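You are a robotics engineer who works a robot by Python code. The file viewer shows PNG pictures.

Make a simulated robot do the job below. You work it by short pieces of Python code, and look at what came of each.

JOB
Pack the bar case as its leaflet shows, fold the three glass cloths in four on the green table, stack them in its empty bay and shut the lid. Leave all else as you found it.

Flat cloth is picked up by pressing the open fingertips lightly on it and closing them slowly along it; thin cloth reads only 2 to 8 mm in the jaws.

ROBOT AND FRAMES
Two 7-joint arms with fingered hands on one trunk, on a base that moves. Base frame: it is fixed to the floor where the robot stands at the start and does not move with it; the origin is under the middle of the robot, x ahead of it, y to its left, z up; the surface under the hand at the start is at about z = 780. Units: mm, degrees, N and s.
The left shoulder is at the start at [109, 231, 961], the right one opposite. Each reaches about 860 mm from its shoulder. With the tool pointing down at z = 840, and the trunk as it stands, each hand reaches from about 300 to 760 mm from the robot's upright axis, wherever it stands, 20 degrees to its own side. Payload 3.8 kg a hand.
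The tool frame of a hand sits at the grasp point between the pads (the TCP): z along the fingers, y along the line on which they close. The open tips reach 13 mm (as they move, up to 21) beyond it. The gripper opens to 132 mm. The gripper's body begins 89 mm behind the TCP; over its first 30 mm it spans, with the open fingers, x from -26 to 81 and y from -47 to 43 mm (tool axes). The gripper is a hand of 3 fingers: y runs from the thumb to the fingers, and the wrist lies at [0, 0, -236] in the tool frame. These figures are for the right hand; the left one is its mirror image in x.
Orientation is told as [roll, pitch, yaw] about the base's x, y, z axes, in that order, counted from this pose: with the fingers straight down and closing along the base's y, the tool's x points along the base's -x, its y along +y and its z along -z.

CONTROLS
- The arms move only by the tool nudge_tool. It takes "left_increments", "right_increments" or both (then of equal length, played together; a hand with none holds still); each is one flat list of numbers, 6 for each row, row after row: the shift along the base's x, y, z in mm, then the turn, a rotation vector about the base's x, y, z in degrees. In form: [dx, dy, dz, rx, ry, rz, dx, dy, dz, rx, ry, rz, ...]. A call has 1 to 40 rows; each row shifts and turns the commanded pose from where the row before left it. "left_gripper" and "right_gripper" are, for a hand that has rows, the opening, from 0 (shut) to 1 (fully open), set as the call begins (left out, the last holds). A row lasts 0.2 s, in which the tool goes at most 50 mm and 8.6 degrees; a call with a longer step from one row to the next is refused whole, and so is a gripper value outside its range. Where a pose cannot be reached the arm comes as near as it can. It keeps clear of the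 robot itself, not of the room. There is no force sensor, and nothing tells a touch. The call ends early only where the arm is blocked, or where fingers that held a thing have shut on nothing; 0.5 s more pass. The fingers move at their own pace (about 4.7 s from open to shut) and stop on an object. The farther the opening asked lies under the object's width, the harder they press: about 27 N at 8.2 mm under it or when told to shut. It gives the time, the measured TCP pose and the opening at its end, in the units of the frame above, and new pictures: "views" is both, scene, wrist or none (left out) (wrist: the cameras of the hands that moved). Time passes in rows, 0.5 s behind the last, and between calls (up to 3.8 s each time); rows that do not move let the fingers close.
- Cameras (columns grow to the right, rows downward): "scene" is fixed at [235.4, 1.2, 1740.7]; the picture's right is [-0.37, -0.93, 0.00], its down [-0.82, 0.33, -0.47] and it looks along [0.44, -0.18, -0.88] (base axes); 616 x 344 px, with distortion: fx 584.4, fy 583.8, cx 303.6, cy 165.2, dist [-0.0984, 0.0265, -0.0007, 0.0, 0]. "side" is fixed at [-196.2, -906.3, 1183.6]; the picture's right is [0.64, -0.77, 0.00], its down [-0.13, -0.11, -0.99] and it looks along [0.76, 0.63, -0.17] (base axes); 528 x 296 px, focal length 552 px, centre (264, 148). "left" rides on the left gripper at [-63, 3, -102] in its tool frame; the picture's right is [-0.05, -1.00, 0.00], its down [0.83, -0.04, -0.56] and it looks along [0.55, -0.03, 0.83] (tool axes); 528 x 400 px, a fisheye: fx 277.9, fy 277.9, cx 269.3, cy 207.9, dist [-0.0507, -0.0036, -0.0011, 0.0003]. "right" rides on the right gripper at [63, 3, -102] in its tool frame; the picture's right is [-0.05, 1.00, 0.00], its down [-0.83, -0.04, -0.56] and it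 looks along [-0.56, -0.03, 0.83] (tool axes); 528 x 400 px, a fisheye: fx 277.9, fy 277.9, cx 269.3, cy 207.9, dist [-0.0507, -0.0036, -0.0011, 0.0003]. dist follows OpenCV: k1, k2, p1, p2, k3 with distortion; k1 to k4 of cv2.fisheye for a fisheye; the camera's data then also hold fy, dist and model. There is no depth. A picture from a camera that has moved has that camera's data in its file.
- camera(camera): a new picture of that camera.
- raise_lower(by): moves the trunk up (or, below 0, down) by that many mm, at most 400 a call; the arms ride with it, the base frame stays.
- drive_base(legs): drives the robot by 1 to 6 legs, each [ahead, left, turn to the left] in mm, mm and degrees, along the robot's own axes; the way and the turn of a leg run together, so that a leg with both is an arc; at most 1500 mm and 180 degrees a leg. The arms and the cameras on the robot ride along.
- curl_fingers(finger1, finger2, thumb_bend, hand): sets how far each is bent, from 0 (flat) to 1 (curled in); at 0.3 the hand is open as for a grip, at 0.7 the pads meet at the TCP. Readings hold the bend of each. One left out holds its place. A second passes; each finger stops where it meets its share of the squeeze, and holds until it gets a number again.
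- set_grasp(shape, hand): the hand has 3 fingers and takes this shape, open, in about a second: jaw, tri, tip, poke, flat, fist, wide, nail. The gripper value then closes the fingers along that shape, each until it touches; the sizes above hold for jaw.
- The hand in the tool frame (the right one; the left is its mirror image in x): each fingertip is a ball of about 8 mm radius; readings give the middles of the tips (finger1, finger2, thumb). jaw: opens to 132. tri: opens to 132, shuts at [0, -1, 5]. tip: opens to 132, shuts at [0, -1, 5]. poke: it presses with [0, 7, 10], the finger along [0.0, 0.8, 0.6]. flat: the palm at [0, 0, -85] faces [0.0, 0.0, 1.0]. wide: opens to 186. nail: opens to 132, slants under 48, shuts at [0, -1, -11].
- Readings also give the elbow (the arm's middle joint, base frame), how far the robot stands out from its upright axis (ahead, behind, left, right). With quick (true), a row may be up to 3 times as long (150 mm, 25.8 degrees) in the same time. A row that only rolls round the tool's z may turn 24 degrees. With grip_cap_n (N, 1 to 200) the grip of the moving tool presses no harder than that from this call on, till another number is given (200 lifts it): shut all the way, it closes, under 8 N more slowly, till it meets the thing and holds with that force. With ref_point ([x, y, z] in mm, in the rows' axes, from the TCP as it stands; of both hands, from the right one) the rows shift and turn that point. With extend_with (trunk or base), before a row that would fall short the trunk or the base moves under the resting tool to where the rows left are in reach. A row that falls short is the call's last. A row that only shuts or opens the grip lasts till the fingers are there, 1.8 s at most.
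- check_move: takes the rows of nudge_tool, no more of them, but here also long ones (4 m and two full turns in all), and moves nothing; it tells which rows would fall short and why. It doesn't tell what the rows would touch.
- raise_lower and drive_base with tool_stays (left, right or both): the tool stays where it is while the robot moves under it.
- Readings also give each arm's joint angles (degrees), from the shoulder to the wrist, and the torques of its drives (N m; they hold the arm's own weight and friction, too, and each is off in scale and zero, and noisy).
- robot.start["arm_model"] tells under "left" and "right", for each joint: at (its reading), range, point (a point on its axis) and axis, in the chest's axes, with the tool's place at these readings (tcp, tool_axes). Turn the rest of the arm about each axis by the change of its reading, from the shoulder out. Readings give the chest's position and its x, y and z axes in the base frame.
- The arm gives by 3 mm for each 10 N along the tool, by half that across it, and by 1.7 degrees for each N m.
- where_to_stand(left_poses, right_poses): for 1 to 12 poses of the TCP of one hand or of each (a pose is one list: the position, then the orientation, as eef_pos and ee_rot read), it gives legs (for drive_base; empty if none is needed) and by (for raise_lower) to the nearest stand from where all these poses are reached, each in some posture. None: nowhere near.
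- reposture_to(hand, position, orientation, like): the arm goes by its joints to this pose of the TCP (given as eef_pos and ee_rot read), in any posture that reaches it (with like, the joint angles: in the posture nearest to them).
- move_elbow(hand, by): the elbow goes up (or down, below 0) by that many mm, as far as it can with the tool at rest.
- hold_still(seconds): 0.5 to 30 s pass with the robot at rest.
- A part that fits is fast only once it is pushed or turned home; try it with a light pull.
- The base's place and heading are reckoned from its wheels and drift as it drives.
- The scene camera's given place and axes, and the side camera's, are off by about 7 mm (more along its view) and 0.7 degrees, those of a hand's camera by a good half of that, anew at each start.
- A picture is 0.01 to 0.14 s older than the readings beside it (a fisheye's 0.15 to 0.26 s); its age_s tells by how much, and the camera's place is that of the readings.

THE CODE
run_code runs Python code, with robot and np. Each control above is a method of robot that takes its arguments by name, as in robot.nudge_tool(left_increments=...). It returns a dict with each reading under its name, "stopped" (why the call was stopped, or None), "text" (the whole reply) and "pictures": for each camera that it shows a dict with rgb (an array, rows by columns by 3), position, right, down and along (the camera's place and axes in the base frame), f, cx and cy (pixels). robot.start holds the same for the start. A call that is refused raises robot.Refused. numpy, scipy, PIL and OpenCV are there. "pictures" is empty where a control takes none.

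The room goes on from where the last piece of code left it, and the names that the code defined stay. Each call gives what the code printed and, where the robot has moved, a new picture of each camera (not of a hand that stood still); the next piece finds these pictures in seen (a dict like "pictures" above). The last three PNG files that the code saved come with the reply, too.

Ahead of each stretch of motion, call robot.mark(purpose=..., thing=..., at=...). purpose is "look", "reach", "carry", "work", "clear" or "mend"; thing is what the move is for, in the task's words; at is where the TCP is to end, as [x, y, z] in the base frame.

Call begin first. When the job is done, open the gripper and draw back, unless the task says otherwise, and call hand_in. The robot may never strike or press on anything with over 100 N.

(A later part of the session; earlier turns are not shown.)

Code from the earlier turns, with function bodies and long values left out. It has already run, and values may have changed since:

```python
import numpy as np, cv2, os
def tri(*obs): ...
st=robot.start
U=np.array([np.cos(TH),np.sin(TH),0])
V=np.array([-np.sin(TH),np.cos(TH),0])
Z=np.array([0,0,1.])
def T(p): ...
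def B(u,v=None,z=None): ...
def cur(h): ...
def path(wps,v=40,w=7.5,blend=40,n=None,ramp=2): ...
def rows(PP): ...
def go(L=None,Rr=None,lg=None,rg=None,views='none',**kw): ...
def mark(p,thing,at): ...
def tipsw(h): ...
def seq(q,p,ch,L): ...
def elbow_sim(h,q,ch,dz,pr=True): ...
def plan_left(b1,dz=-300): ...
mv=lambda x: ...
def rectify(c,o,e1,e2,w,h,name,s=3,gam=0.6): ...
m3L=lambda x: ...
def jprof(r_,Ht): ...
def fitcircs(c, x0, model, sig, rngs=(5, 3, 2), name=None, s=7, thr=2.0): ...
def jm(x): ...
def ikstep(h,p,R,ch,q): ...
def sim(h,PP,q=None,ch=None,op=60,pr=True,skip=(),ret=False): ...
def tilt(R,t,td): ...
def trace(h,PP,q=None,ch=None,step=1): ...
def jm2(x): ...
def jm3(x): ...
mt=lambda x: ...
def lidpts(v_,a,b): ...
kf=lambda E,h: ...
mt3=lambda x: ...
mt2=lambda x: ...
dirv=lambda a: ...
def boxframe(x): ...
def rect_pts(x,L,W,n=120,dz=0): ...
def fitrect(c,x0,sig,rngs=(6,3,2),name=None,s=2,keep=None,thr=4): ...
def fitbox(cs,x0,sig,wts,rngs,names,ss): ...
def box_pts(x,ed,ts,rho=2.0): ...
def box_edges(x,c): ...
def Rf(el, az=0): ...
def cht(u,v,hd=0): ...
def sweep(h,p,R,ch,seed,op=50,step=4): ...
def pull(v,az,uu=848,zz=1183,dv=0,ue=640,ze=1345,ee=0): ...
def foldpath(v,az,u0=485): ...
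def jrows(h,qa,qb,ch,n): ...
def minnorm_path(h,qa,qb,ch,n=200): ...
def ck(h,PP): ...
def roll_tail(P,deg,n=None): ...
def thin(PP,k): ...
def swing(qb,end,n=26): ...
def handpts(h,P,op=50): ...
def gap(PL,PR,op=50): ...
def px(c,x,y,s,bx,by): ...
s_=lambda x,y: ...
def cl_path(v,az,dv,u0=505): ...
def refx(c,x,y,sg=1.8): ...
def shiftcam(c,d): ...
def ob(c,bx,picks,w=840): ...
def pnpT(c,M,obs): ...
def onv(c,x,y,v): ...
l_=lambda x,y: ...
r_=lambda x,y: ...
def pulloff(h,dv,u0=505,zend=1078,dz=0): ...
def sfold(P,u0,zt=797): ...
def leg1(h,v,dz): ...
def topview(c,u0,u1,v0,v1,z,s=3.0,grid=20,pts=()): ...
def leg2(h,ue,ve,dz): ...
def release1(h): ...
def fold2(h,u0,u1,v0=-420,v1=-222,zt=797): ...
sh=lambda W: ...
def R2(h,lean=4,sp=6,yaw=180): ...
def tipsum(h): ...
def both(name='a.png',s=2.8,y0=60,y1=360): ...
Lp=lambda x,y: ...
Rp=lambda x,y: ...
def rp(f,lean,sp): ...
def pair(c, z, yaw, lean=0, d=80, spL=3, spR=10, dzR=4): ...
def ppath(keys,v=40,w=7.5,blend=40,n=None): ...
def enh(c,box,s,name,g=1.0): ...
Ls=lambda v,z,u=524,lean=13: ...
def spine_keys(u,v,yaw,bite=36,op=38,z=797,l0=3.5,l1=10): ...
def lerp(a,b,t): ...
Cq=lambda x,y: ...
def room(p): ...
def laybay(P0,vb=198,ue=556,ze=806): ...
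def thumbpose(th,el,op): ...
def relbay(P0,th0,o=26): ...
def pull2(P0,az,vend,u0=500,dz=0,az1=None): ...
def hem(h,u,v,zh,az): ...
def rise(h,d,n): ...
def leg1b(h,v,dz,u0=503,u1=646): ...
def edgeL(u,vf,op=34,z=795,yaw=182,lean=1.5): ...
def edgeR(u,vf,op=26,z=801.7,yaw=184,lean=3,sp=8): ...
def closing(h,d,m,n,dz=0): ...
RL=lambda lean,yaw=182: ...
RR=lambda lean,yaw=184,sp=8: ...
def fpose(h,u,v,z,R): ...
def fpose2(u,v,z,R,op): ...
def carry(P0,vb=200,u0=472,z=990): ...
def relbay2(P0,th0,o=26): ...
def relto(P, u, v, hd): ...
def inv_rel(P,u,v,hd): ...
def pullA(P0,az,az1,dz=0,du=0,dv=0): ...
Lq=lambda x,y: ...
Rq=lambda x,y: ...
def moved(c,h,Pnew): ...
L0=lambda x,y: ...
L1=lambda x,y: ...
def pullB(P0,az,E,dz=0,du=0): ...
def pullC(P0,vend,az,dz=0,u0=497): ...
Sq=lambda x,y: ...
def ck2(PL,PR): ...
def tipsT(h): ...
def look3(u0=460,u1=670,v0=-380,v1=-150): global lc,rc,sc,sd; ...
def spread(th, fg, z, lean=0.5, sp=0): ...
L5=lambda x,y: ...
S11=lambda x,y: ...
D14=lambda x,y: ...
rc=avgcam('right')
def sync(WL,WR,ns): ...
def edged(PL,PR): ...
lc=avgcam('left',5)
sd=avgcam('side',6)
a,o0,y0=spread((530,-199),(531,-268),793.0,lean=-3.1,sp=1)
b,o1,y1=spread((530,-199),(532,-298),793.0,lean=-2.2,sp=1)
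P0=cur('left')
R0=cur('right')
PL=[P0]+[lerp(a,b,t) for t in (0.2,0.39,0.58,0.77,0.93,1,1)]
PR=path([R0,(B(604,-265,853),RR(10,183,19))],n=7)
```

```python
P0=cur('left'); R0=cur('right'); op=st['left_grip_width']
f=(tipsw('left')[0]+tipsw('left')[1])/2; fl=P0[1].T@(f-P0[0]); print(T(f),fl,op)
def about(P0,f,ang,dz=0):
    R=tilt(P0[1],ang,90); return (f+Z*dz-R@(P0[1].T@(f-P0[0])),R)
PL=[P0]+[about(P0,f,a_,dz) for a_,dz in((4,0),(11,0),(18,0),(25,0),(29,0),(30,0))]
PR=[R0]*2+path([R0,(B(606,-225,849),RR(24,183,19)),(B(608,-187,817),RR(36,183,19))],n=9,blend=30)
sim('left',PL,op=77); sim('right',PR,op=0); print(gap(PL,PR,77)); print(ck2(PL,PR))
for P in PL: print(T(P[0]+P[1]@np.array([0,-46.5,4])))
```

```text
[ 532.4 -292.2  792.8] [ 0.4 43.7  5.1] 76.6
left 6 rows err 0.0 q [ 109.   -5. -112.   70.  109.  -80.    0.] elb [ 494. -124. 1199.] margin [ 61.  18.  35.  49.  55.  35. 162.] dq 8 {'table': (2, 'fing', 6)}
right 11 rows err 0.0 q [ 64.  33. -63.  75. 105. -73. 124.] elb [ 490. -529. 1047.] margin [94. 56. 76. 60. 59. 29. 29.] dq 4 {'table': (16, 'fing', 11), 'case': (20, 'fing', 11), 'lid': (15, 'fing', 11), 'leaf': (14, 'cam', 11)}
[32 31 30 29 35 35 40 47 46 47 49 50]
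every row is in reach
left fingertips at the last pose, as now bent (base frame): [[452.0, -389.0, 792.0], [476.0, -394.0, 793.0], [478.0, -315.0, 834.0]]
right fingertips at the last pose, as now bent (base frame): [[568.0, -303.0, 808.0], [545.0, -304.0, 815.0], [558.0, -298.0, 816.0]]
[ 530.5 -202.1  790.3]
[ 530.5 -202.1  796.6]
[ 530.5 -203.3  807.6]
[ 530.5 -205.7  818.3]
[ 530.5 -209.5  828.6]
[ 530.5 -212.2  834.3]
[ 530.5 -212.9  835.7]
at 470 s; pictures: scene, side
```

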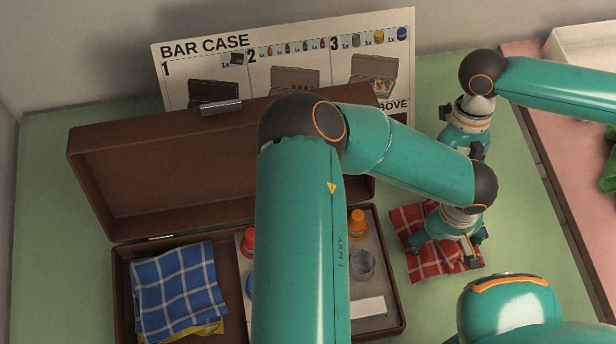

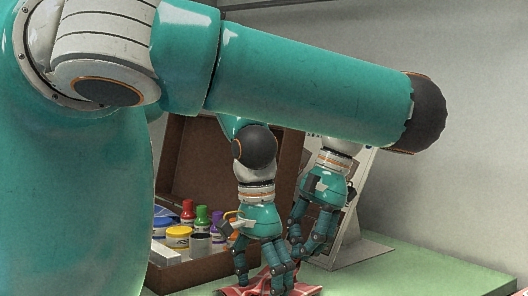

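```python
def about(P0,f,ang,dz=0,roll=8):
    R=tilt(P0[1],ang,90); return (f+Z*dz-V*roll*np.radians(ang)-R@(P0[1].T@(f-P0[0])),R)
PL=[P0]+[about(P0,f,a_,dz) for a_,dz in((4,0),(11,0),(18,0),(24,0),(27,0),(28,0))]
mark('work','red cloth',PR[-1][0])
r=go(PL,PR)
print(tipsT('left'),tipsT('right'))
look3()
```

```text
t 473.0 stopped None
left T [ 531.5 -259.   816.6] rpy [-25.4, 1.4, 169.3] w 81.2 q [109.0, -4.2, -111.8, 71.7, 108.7, -77.8, 1.0] elbowT [ 497.9 -119.  1204. ]
right T [ 607.2 -187.7  817.5] rpy [-37.4, -15.2, -176.9] w 0.0 q [64.4, 33.3, -63.4, 75.6, 105.6, -72.2, 123.8] elbowT [ 490.6 -529.7 1050. ]
chestT [ 174.2 -193.  1182. ] bow 7.6 base [145.8, -225.3, -11.1] out [560.0, 280.0, 320.0, 410.0] travel [-479.0, 2.0]
   left off [ 0.3 -0.   0.2] [-0.3  0.   0.4]
   right off [-0.8 -0.7  0.5] [-0.1 -0.1  0.2]
[array([ 520.6, -300. ,  791.6]), array([ 544.5, -300. ,  791.5]), array([ 530.1, -212. ,  834.4])] [array([ 616.8, -182.4,  808.5]), array([ 594.6, -190. ,  815. ]), array([ 605.6, -181.5,  815.8])]
at 473 s; pictures: scene, right, left, side, a.png, b.png, c.png
```

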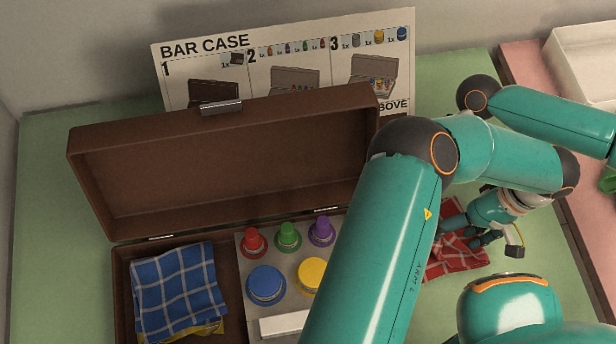

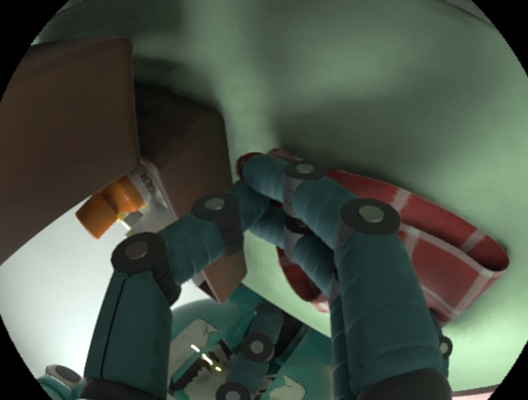

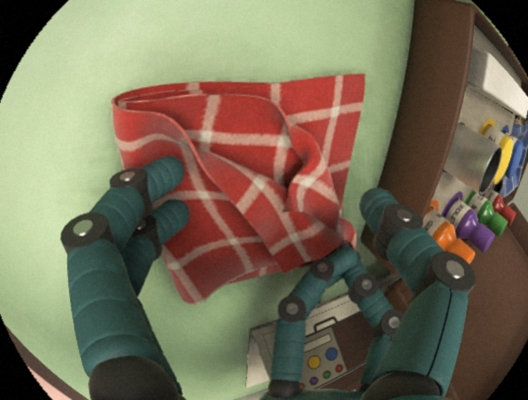

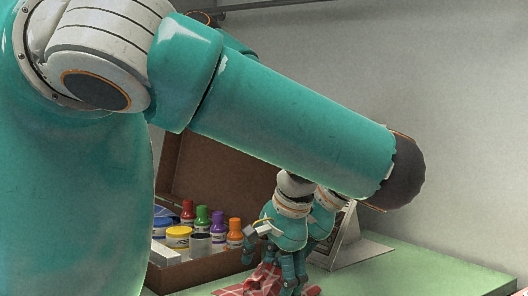

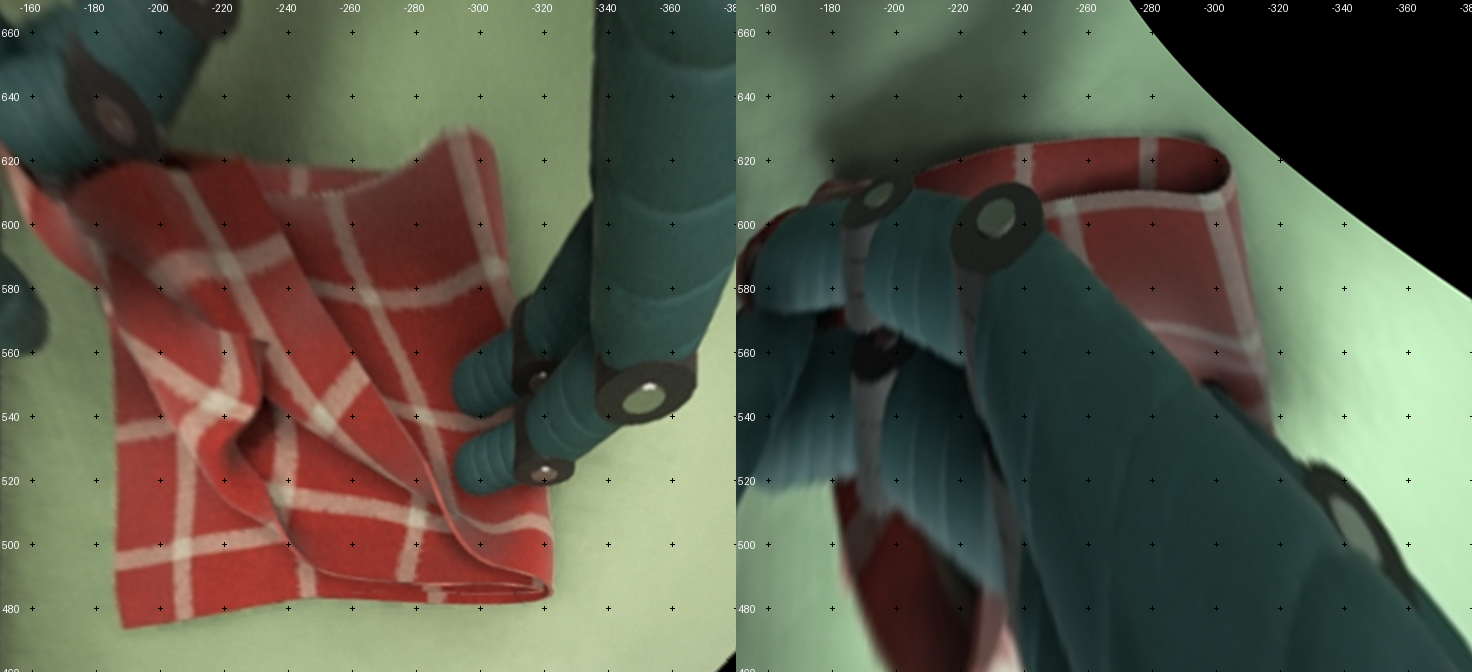

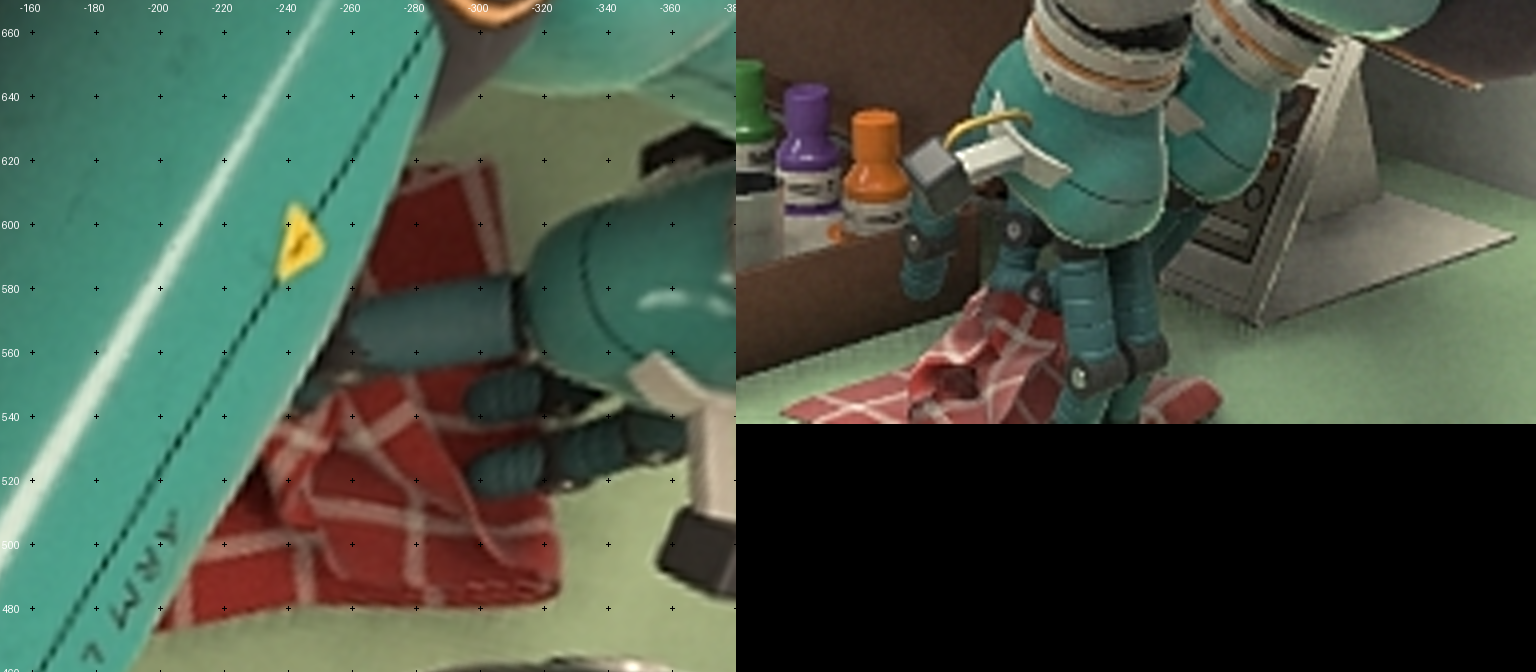

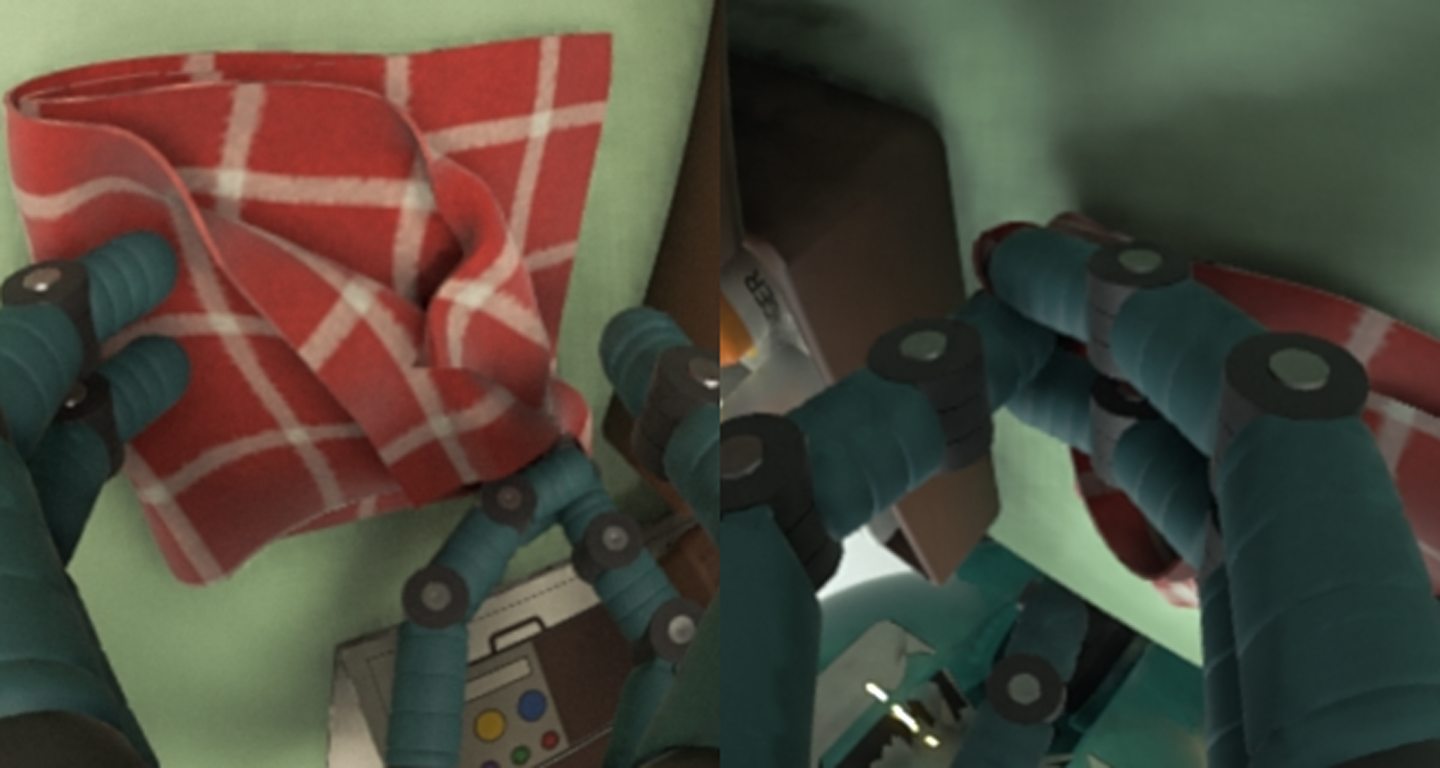

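```python
R0=cur('right')
def rel(P,du,dv,dz,R=None): return (P[0]+U*du+V*dv+Z*dz,P[1] if R is None else R)
PR=[R0,rel(R0,0,1.5,1),rel(R0,0,3,2.5),rel(R0,0,4,4.5),rel(R0,0,4.5,7)]
PR+=path([PR[-1],(B(611,-190,850),RR(33,183,19)),(B(622,-250,915),RR(22,183,19)),(B(640,-320,960),RR(12,183,19))],n=9,blend=30)[1:]
PL=[cur('left')]
sim('right',PR,op=26); print(gap(PL,PR,81)); print(robot.check_move(right_increments=rows(PR))['text'][:300])
```

```text
right 13 rows err 0.0 q [ 83.  48. -66.  82. 108. -95. 137.] elb [ 507. -573. 1174.] margin [87. 56. 81. 61. 56. 20. 35.] dq 4 {'table': (10, 'fing', 1), 'case': (8, 'fing', 4), 'lid': (11, 'fing', 4), 'leaf': (16, 'cam', 1), 'bo': (39, 'fing', 4)}
[48 49 50 51 52 53 57 46 39 34 35 46 56 62]
every row is in reach
right fingertips at the last pose, as now bent (base frame): [[573.0, -442.0, 950.0], [551.0, -440.0, 959.0], [563.0, -435.0, 956.0]]
at 473 s; pictures: scene, side
```

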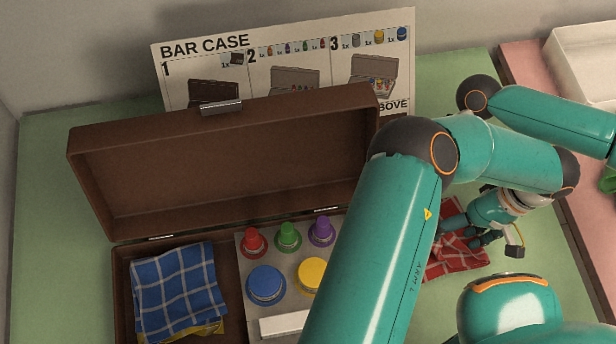

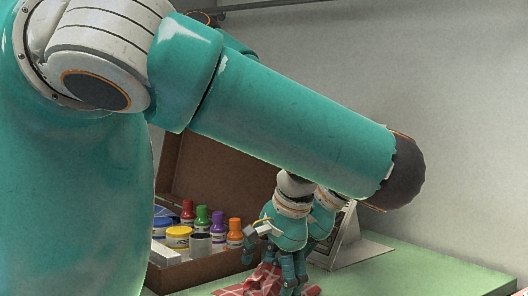

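```python
PR=[R0,rel(R0,0,1,1),rel(R0,0,2,2.5),rel(R0,0,2.5,4.5),rel(R0,0,2.5,7)]
PR+=path([PR[-1],(B(612,-192,848),RR(33,183,19)),(B(622,-245,895),RR(16,183,19))],n=7,blend=30)[1:]
sim('right',PR,op=26); print(gap([cur('left')],PR,81))
mark('clear','red cloth',PR[-1][0])
r=go(None,PR,rg=0.2)
look3()
```

```text
right 11 rows err 0.0 q [ 78.  39. -68.  81. 104. -86. 140.] elb [ 516. -536. 1130.] margin [92. 56. 79. 63. 58. 29. 32.] dq 4 {'table': (10, 'fing', 1), 'case': (10, 'fing', 2), 'lid': (12, 'fing', 3), 'leaf': (16, 'cam', 1)}
[48 48 49 50 50 51 55 53 44 40 38 36]
t 475.7 stopped None
right T [ 622.5 -244.8  894.8] rpy [-17.0, -18.3, 176.6] w 28.7 q [77.6, 38.9, -66.7, 81.3, 103.4, -86.7, 140.3] elbowT [ 516.2 -535.8 1126.9]
chestT [ 174.2 -192.7 1182. ] bow 7.6 base [145.8, -225.3, -11.1] out [570.0, 280.0, 320.0, 410.0] travel [-479.0, 2.0]
   right off [ 0.5  0.2 -0.2] [ 0.1  0.1 -0.4]
at 476 s; pictures: scene, right, side, a.png, b.png, c.png
```

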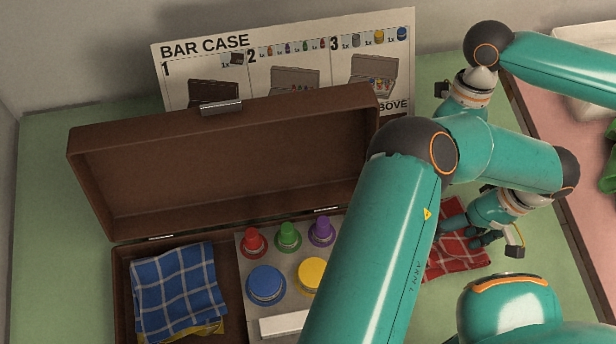

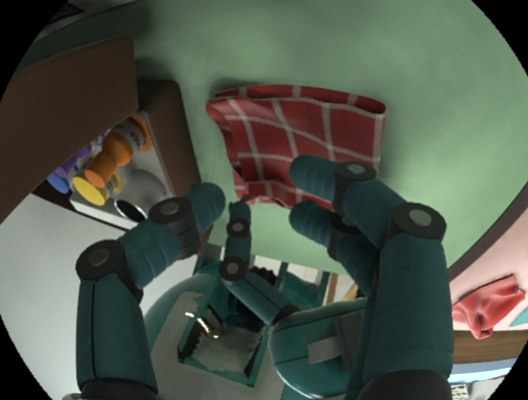

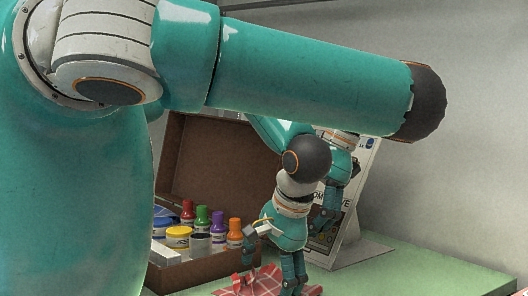

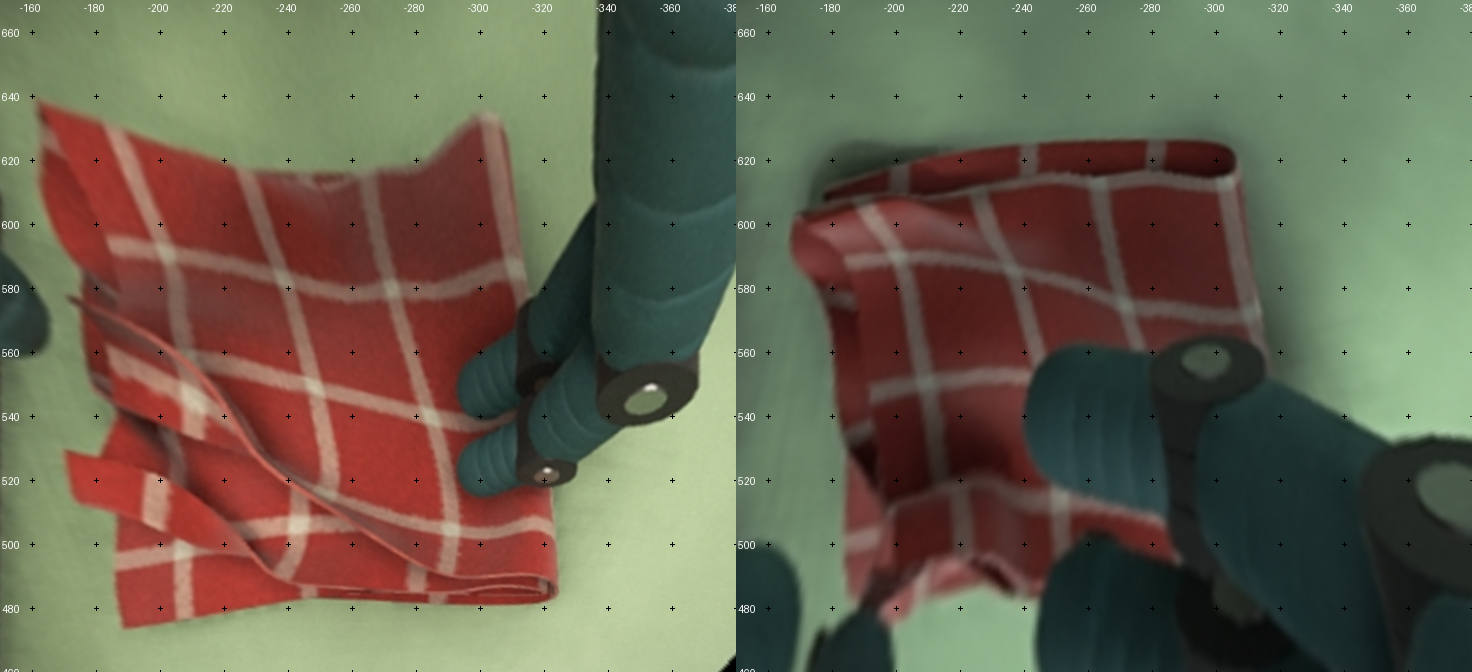

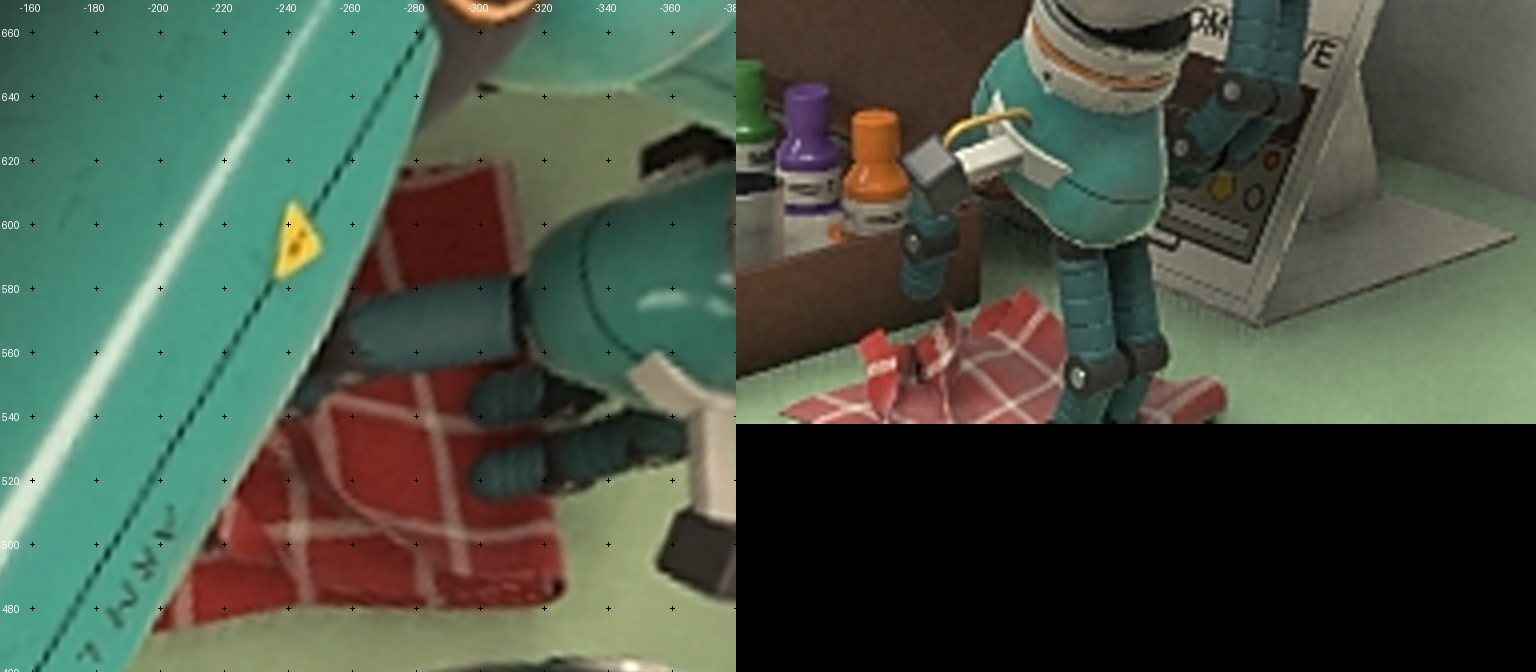

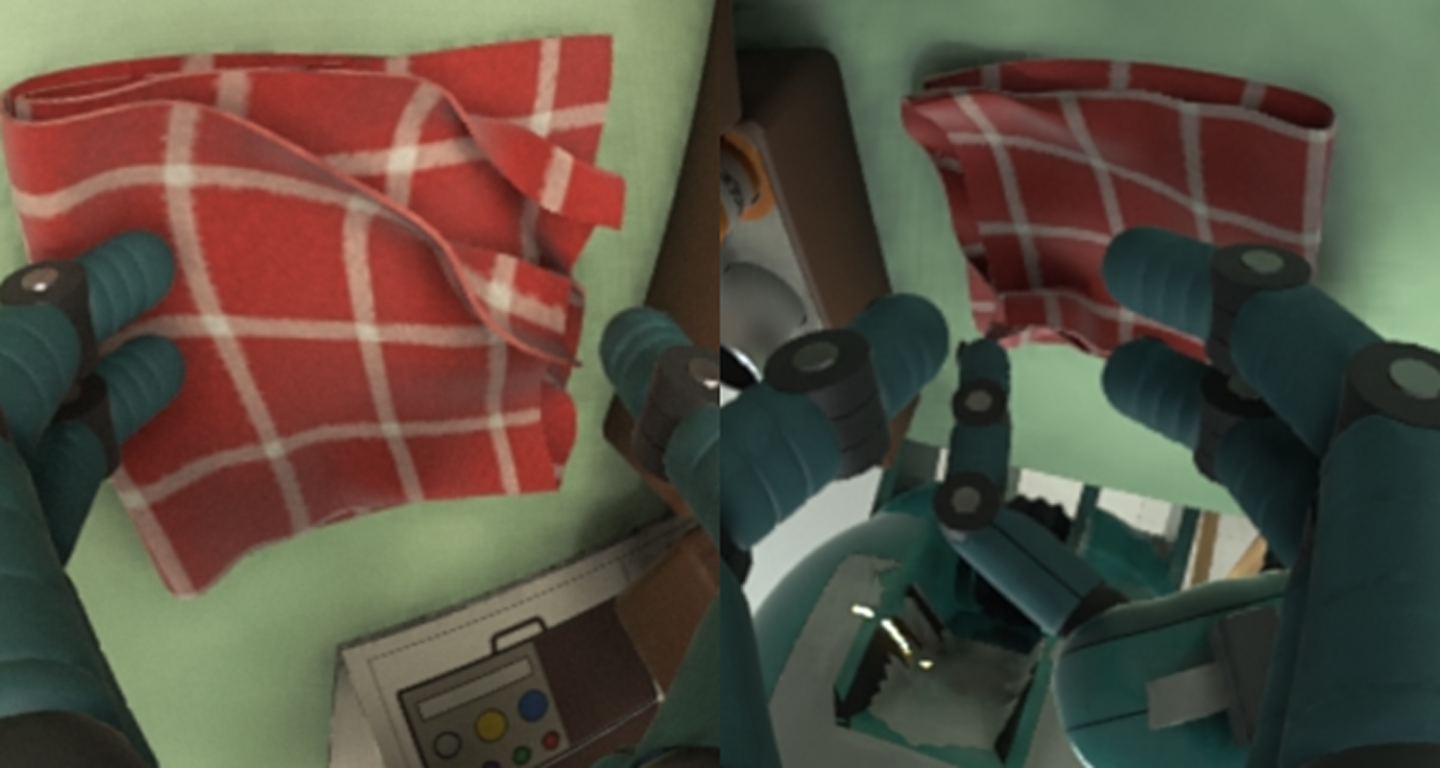

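```python
look3()
```

```text
at 476 s; pictures: a.png, b.png, c.png
```

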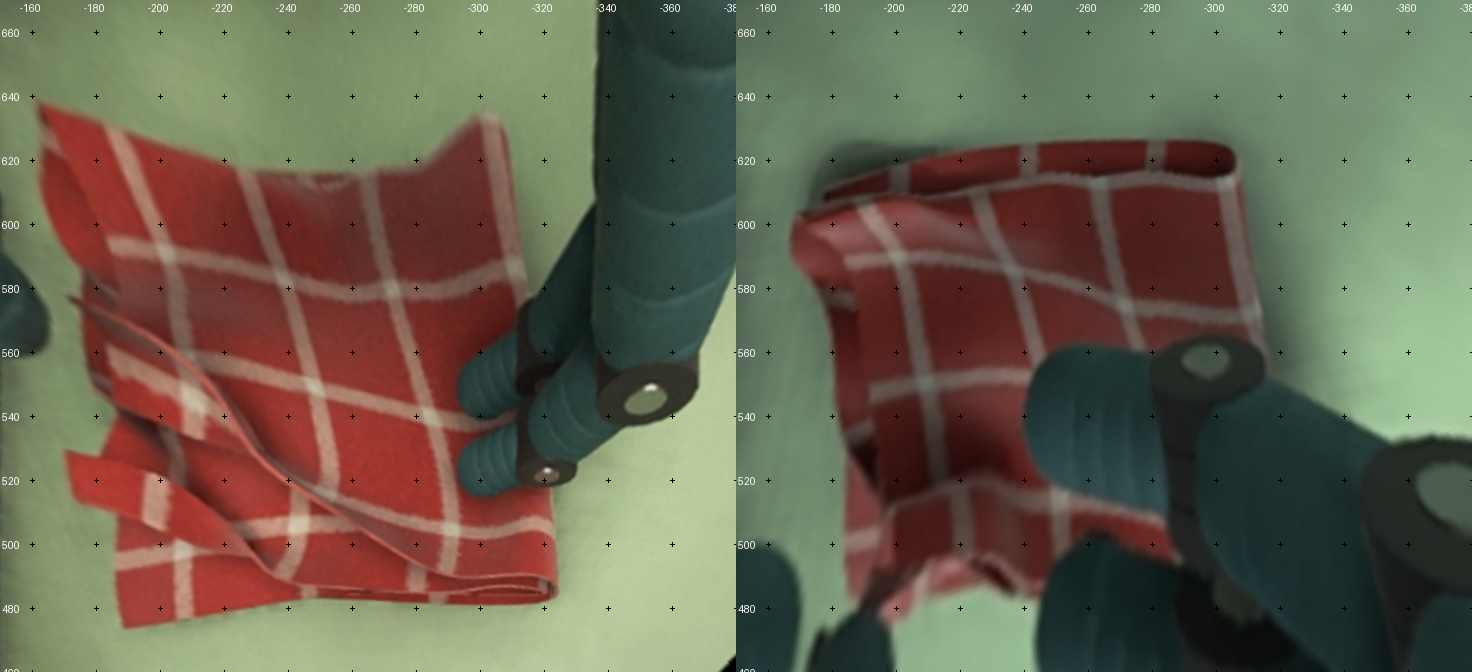

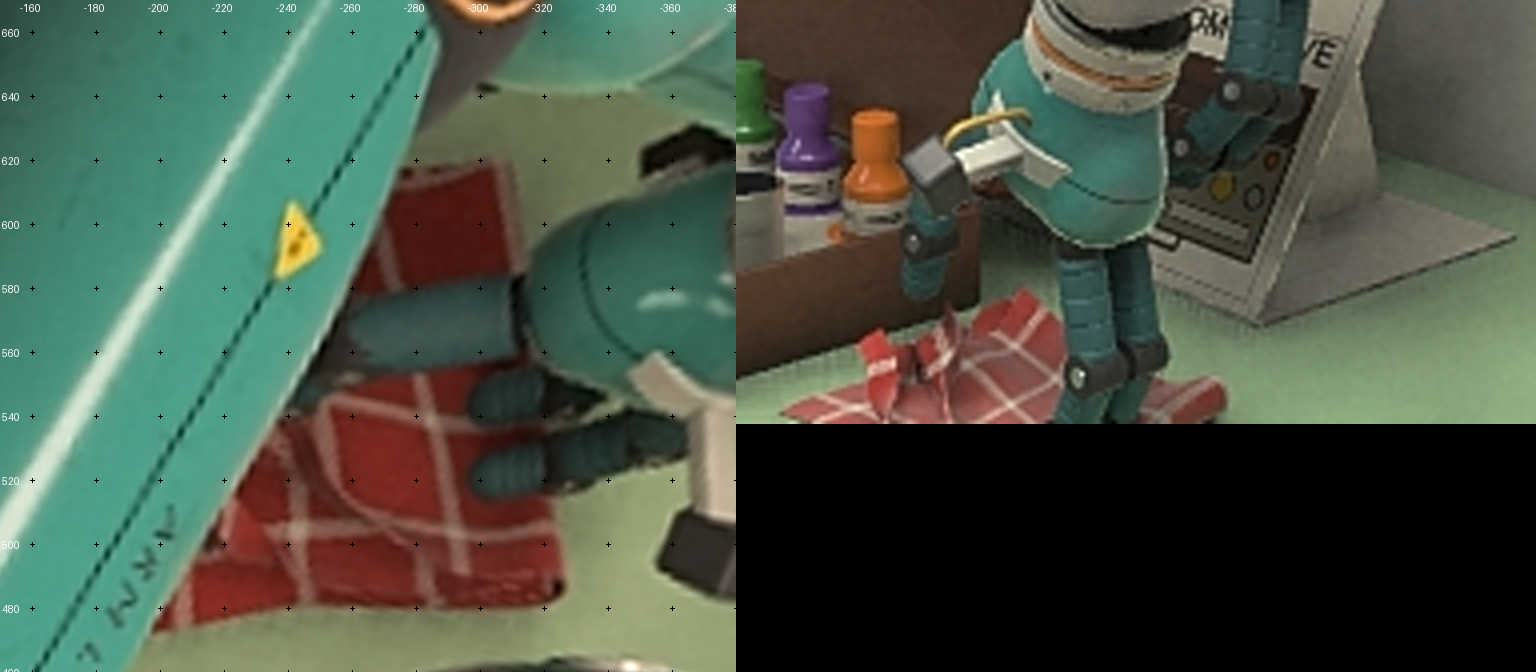

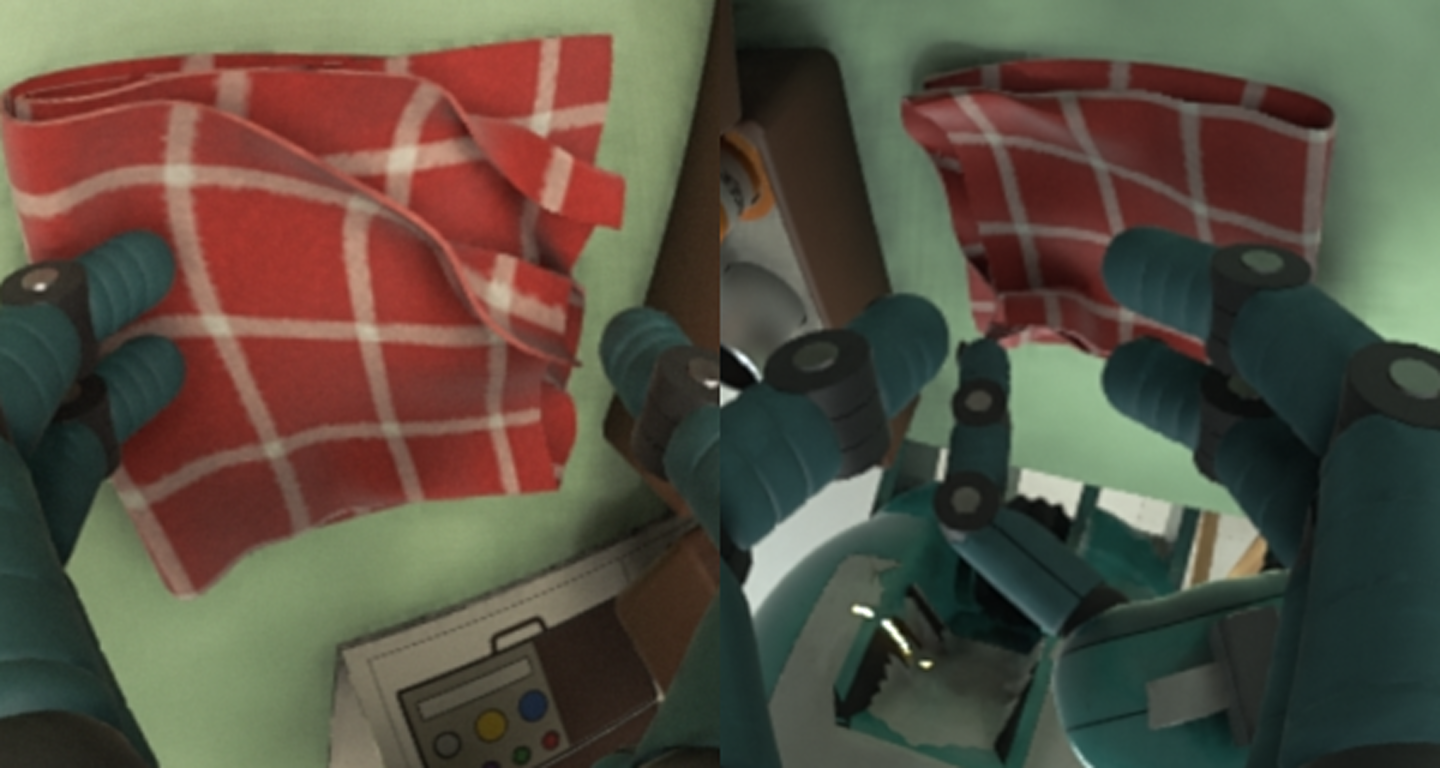

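```python
L_=lambda x,y: px(lc,x,y,2.4,110,60); R_=lambda x,y: px(rc,x-720,y,2.4,130,60); S_=lambda x,y: px(sd,x-736,y,4,200,190)
for nm,obs in [('inner corner',(L_(625,181),S_(880,329))),('outer corner',(L_(578,362),S_(950,311))),('far corner',(L_(560,490),R_(905,102))),('far corner s',(L_(560,490),S_(1025,289))),('bottom near corner',(L_(611,36),S_(781,412))),('x 540/205',(L_(497,337),R_(1022,226))),('x 590/203',(L_(497,420),R_(993,137))),('x 580/240',(L_(390,430),R_(1100,162))),('far spine',(L_(180,592),R_(1330,127)))]:
    X,e=tri(*obs); print(nm,T(X),e)
```

```text
inner corner [ 498.  -218.9  824.3] [1.4, 1.4]
outer corner [ 545.8 -207.8  816.1] [0.6, 0.6]
far corner [ 612.3 -180.4  804.3] [2.6, 2.6]
far corner s [ 604.4 -188.7  807.2] [1.2, 1.2]
bottom near corner [ 474.1 -182.7  780.2] [0.9, 0.9]
x 540/205 [ 554.2 -211.3  791.3] [1.8, 1.8]
x 590/203 [ 589.2 -201.   787. ] [1.7, 1.7]
x 580/240 [ 583.3 -237.3  785. ] [1.3, 1.3]
far spine [ 618.8 -305.   793.3] [0.1, 0.1]
at 476 s; pictures: none, as the robot has not moved
```

```python
def thp(u,v,z,R,op): return (B(u,v,z)-R@np.array([0,-(op/2+9),4.]),R)
P0=cur('left'); R0=cur('right')
a,b=spine_keys(550,-316,186,bite=36,op=39,z=797,l0=4.5,l1=10)
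W1=[P0,(P0[0]+Z*14+U*4,RL(23,180)),thp(556,-213,838,RL(6,180),50),thp(573,-210,818,RL(-7,180),42),thp(568,-209,803,RL(-9,180),40)]
A1=path(W1,n=9,blend=15)
W2=[A1[-1],thp(545,-208,805,RL(-9,180),39),thp(520,-207,808,RL(-9,181),39),thp(497,-205,804,RL(-10,182),39),thp(476,-203,797,RL(-12,183),39)]
A2=path(W2,n=8,blend=10)
W3=[A2[-1],thp(473,-205,822,RL(-8,183),39),(a[0]+Z*40-U*30+V*25,RL(0,185)),(a[0]+Z*22,a[1])]
A3=path(W3,n=7,blend=15)
PL=A1+A2[1:]+A3[1:]
PR=path([R0,(B(635,-300,945),RR(10,183,19)),(B(665,-400,1010),RR(5,183,25))],n=10,blend=40)
sim('left',PL,op=45); sim('right',PR,op=28); print(gap(PL,PR,60)); print(ck2(PL,PR))
ops=np.clip(81-28*0.2*np.arange(len(PL)),39,81)
for P,o in zip(PL,ops): print(T(P[0]+P[1]@np.array([0,-(o/2+9),4])),T(P[0]+P[1]@np.array([0,(o/2+8),5])))
```

```text
left 24 rows err 0.0 q [ 106.    5. -106.   78.  103.  -62.    5.] elb [ 519.  -71. 1208.] margin [ 60.  21.  35.  28.  55.  38. 140.] dq 10 {'table': (6, 'fing', 17), 'case': (13, 'fing', 17)}
right 10 rows err 0.0 q [  94.   51.  -79.   67.  116. -106.  124.] elb [ 509. -566. 1232.] margin [76. 63. 68. 62. 48.  9. 32.] dq 3 {}
[ 37  35  33  39  28  32  53  80 109 130 140 146 156 166 179 194 204 209 205 191 160 130 102  83  74]
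every row is in reach
left fingertips at the last pose, as now bent (base frame): [[460.0, -458.0, 809.0], [484.0, -461.0, 809.0], [482.0, -361.0, 818.0]]
right fingertips at the last pose, as now bent (base frame): [[578.0, -546.0, 998.0], [556.0, -543.0, 1009.0], [574.0, -501.0, 1008.0]]
[ 530.1 -212.8  834.2] [ 532.3 -300.9  791.5]
[ 533.1 -214.9  840.1] [ 534.  -298.9  801.7]
[ 537.9 -214.9  842.4] [ 538.  -295.8  810.9]
[ 544.2 -213.4  841.3] [ 544.2 -291.3  818.4]
[ 550.4 -212.1  839.1] [ 550.4 -286.2  824.2]
[ 556.7 -211.4  835.3] [ 556.7 -281.   827.5]
[ 563.1 -211.2  829.3] [ 563.1 -275.6  827.7]
[ 569.2 -211.3  821.1] [ 569.2 -270.   824.6]
[ 570.9 -210.7  812. ] [ 570.9 -266.3  818.6]
[ 568.  -209.5  803.1] [ 568.  -265.   810.9]
[ 562.9 -209.2  803.5] [ 562.9 -264.6  811.3]
[ 552.7 -208.5  804.4] [ 552.7 -264.   812.1]
[ 537.3 -207.7  805.9] [ 537.6 -263.2  813.7]
[ 521.8 -207.   807.3] [ 522.7 -262.4  815.1]
[ 506.2 -205.8  805.6] [ 507.8 -261.2  814. ]
[ 491.  -204.4  801.9] [ 493.2 -259.6  811.2]
[ 481.  -203.5  798.7] [ 483.6 -258.5  808.9]
[ 476. -203.  797.] [ 478.9 -257.9  807.7]
[ 474.9 -203.7  806.2] [ 477.8 -258.9  815.4]
[ 477.5 -209.8  821.8] [ 480.6 -265.4  828. ]
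[ 493.9 -228.7  827.2] [ 497.7 -284.5  830.3]
[ 510.6 -247.6  831.2] [ 515.2 -303.4  831.3]
[ 528.4 -264.5  826.7] [ 533.7 -320.2  824. ]
[ 540.2 -274.5  820.4] [ 545.9 -330.   815.9]
[ 546.2 -279.5  817.2] [ 552.  -334.9  811.9]
at 476 s; pictures: scene, side
```

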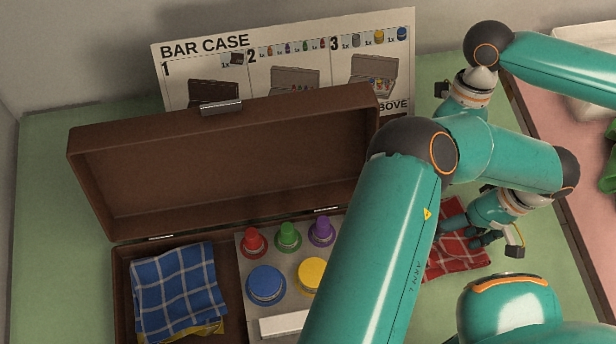

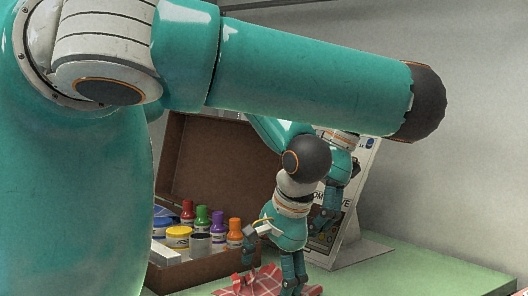

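```python
PR=path([R0,(B(635,-300,945),RR(10,183,19)),(B(665,-400,1010),RR(8,183,21))],n=10,blend=40)
sim('right',PR,op=28); print(gap(PL,PR,60).min())
mark('work','red cloth',PL[17][0])
r=go(PL,PR,lg=0.29)
look3()
```

```text
right 10 rows err 0.0 q [  92.   54.  -75.   73.  114. -103.  126.] elb [ 499. -587. 1226.] margin [78. 63. 72. 62. 50. 12. 32.] dq 3 {}
28
t 480.9 stopped None
left T [ 548.4 -307.9  817.7] rpy [-4.8, 0.0, 174.5] w 38.0 q [105.7, 4.8, -105.5, 77.8, 102.8, -62.8, 5.2] elbowT [ 518.9  -71.7 1205.8]
right T [ 665.1 -399.8 1009.9] rpy [-8.5, -20.7, 174.6] w 28.7 q [89.3, 53.4, -69.8, 72.9, 111.6, -104.7, 126.8] elbowT [ 499.4 -588.2 1214.9]
chestT [ 174.4 -193.  1182. ] bow 7.6 base [145.8, -225.3, -11.1] out [620.0, 280.0, 320.0, 460.0] travel [-479.0, 2.0]
   left off [-0.8  0.1 -1.3] [ 0.3 -0.   0. ]
   right off [ 0.1  0.2 -0.1] [-0.1 -0.1  0.1]
at 481 s; pictures: scene, right, left, side, a.png, b.png, c.png
```

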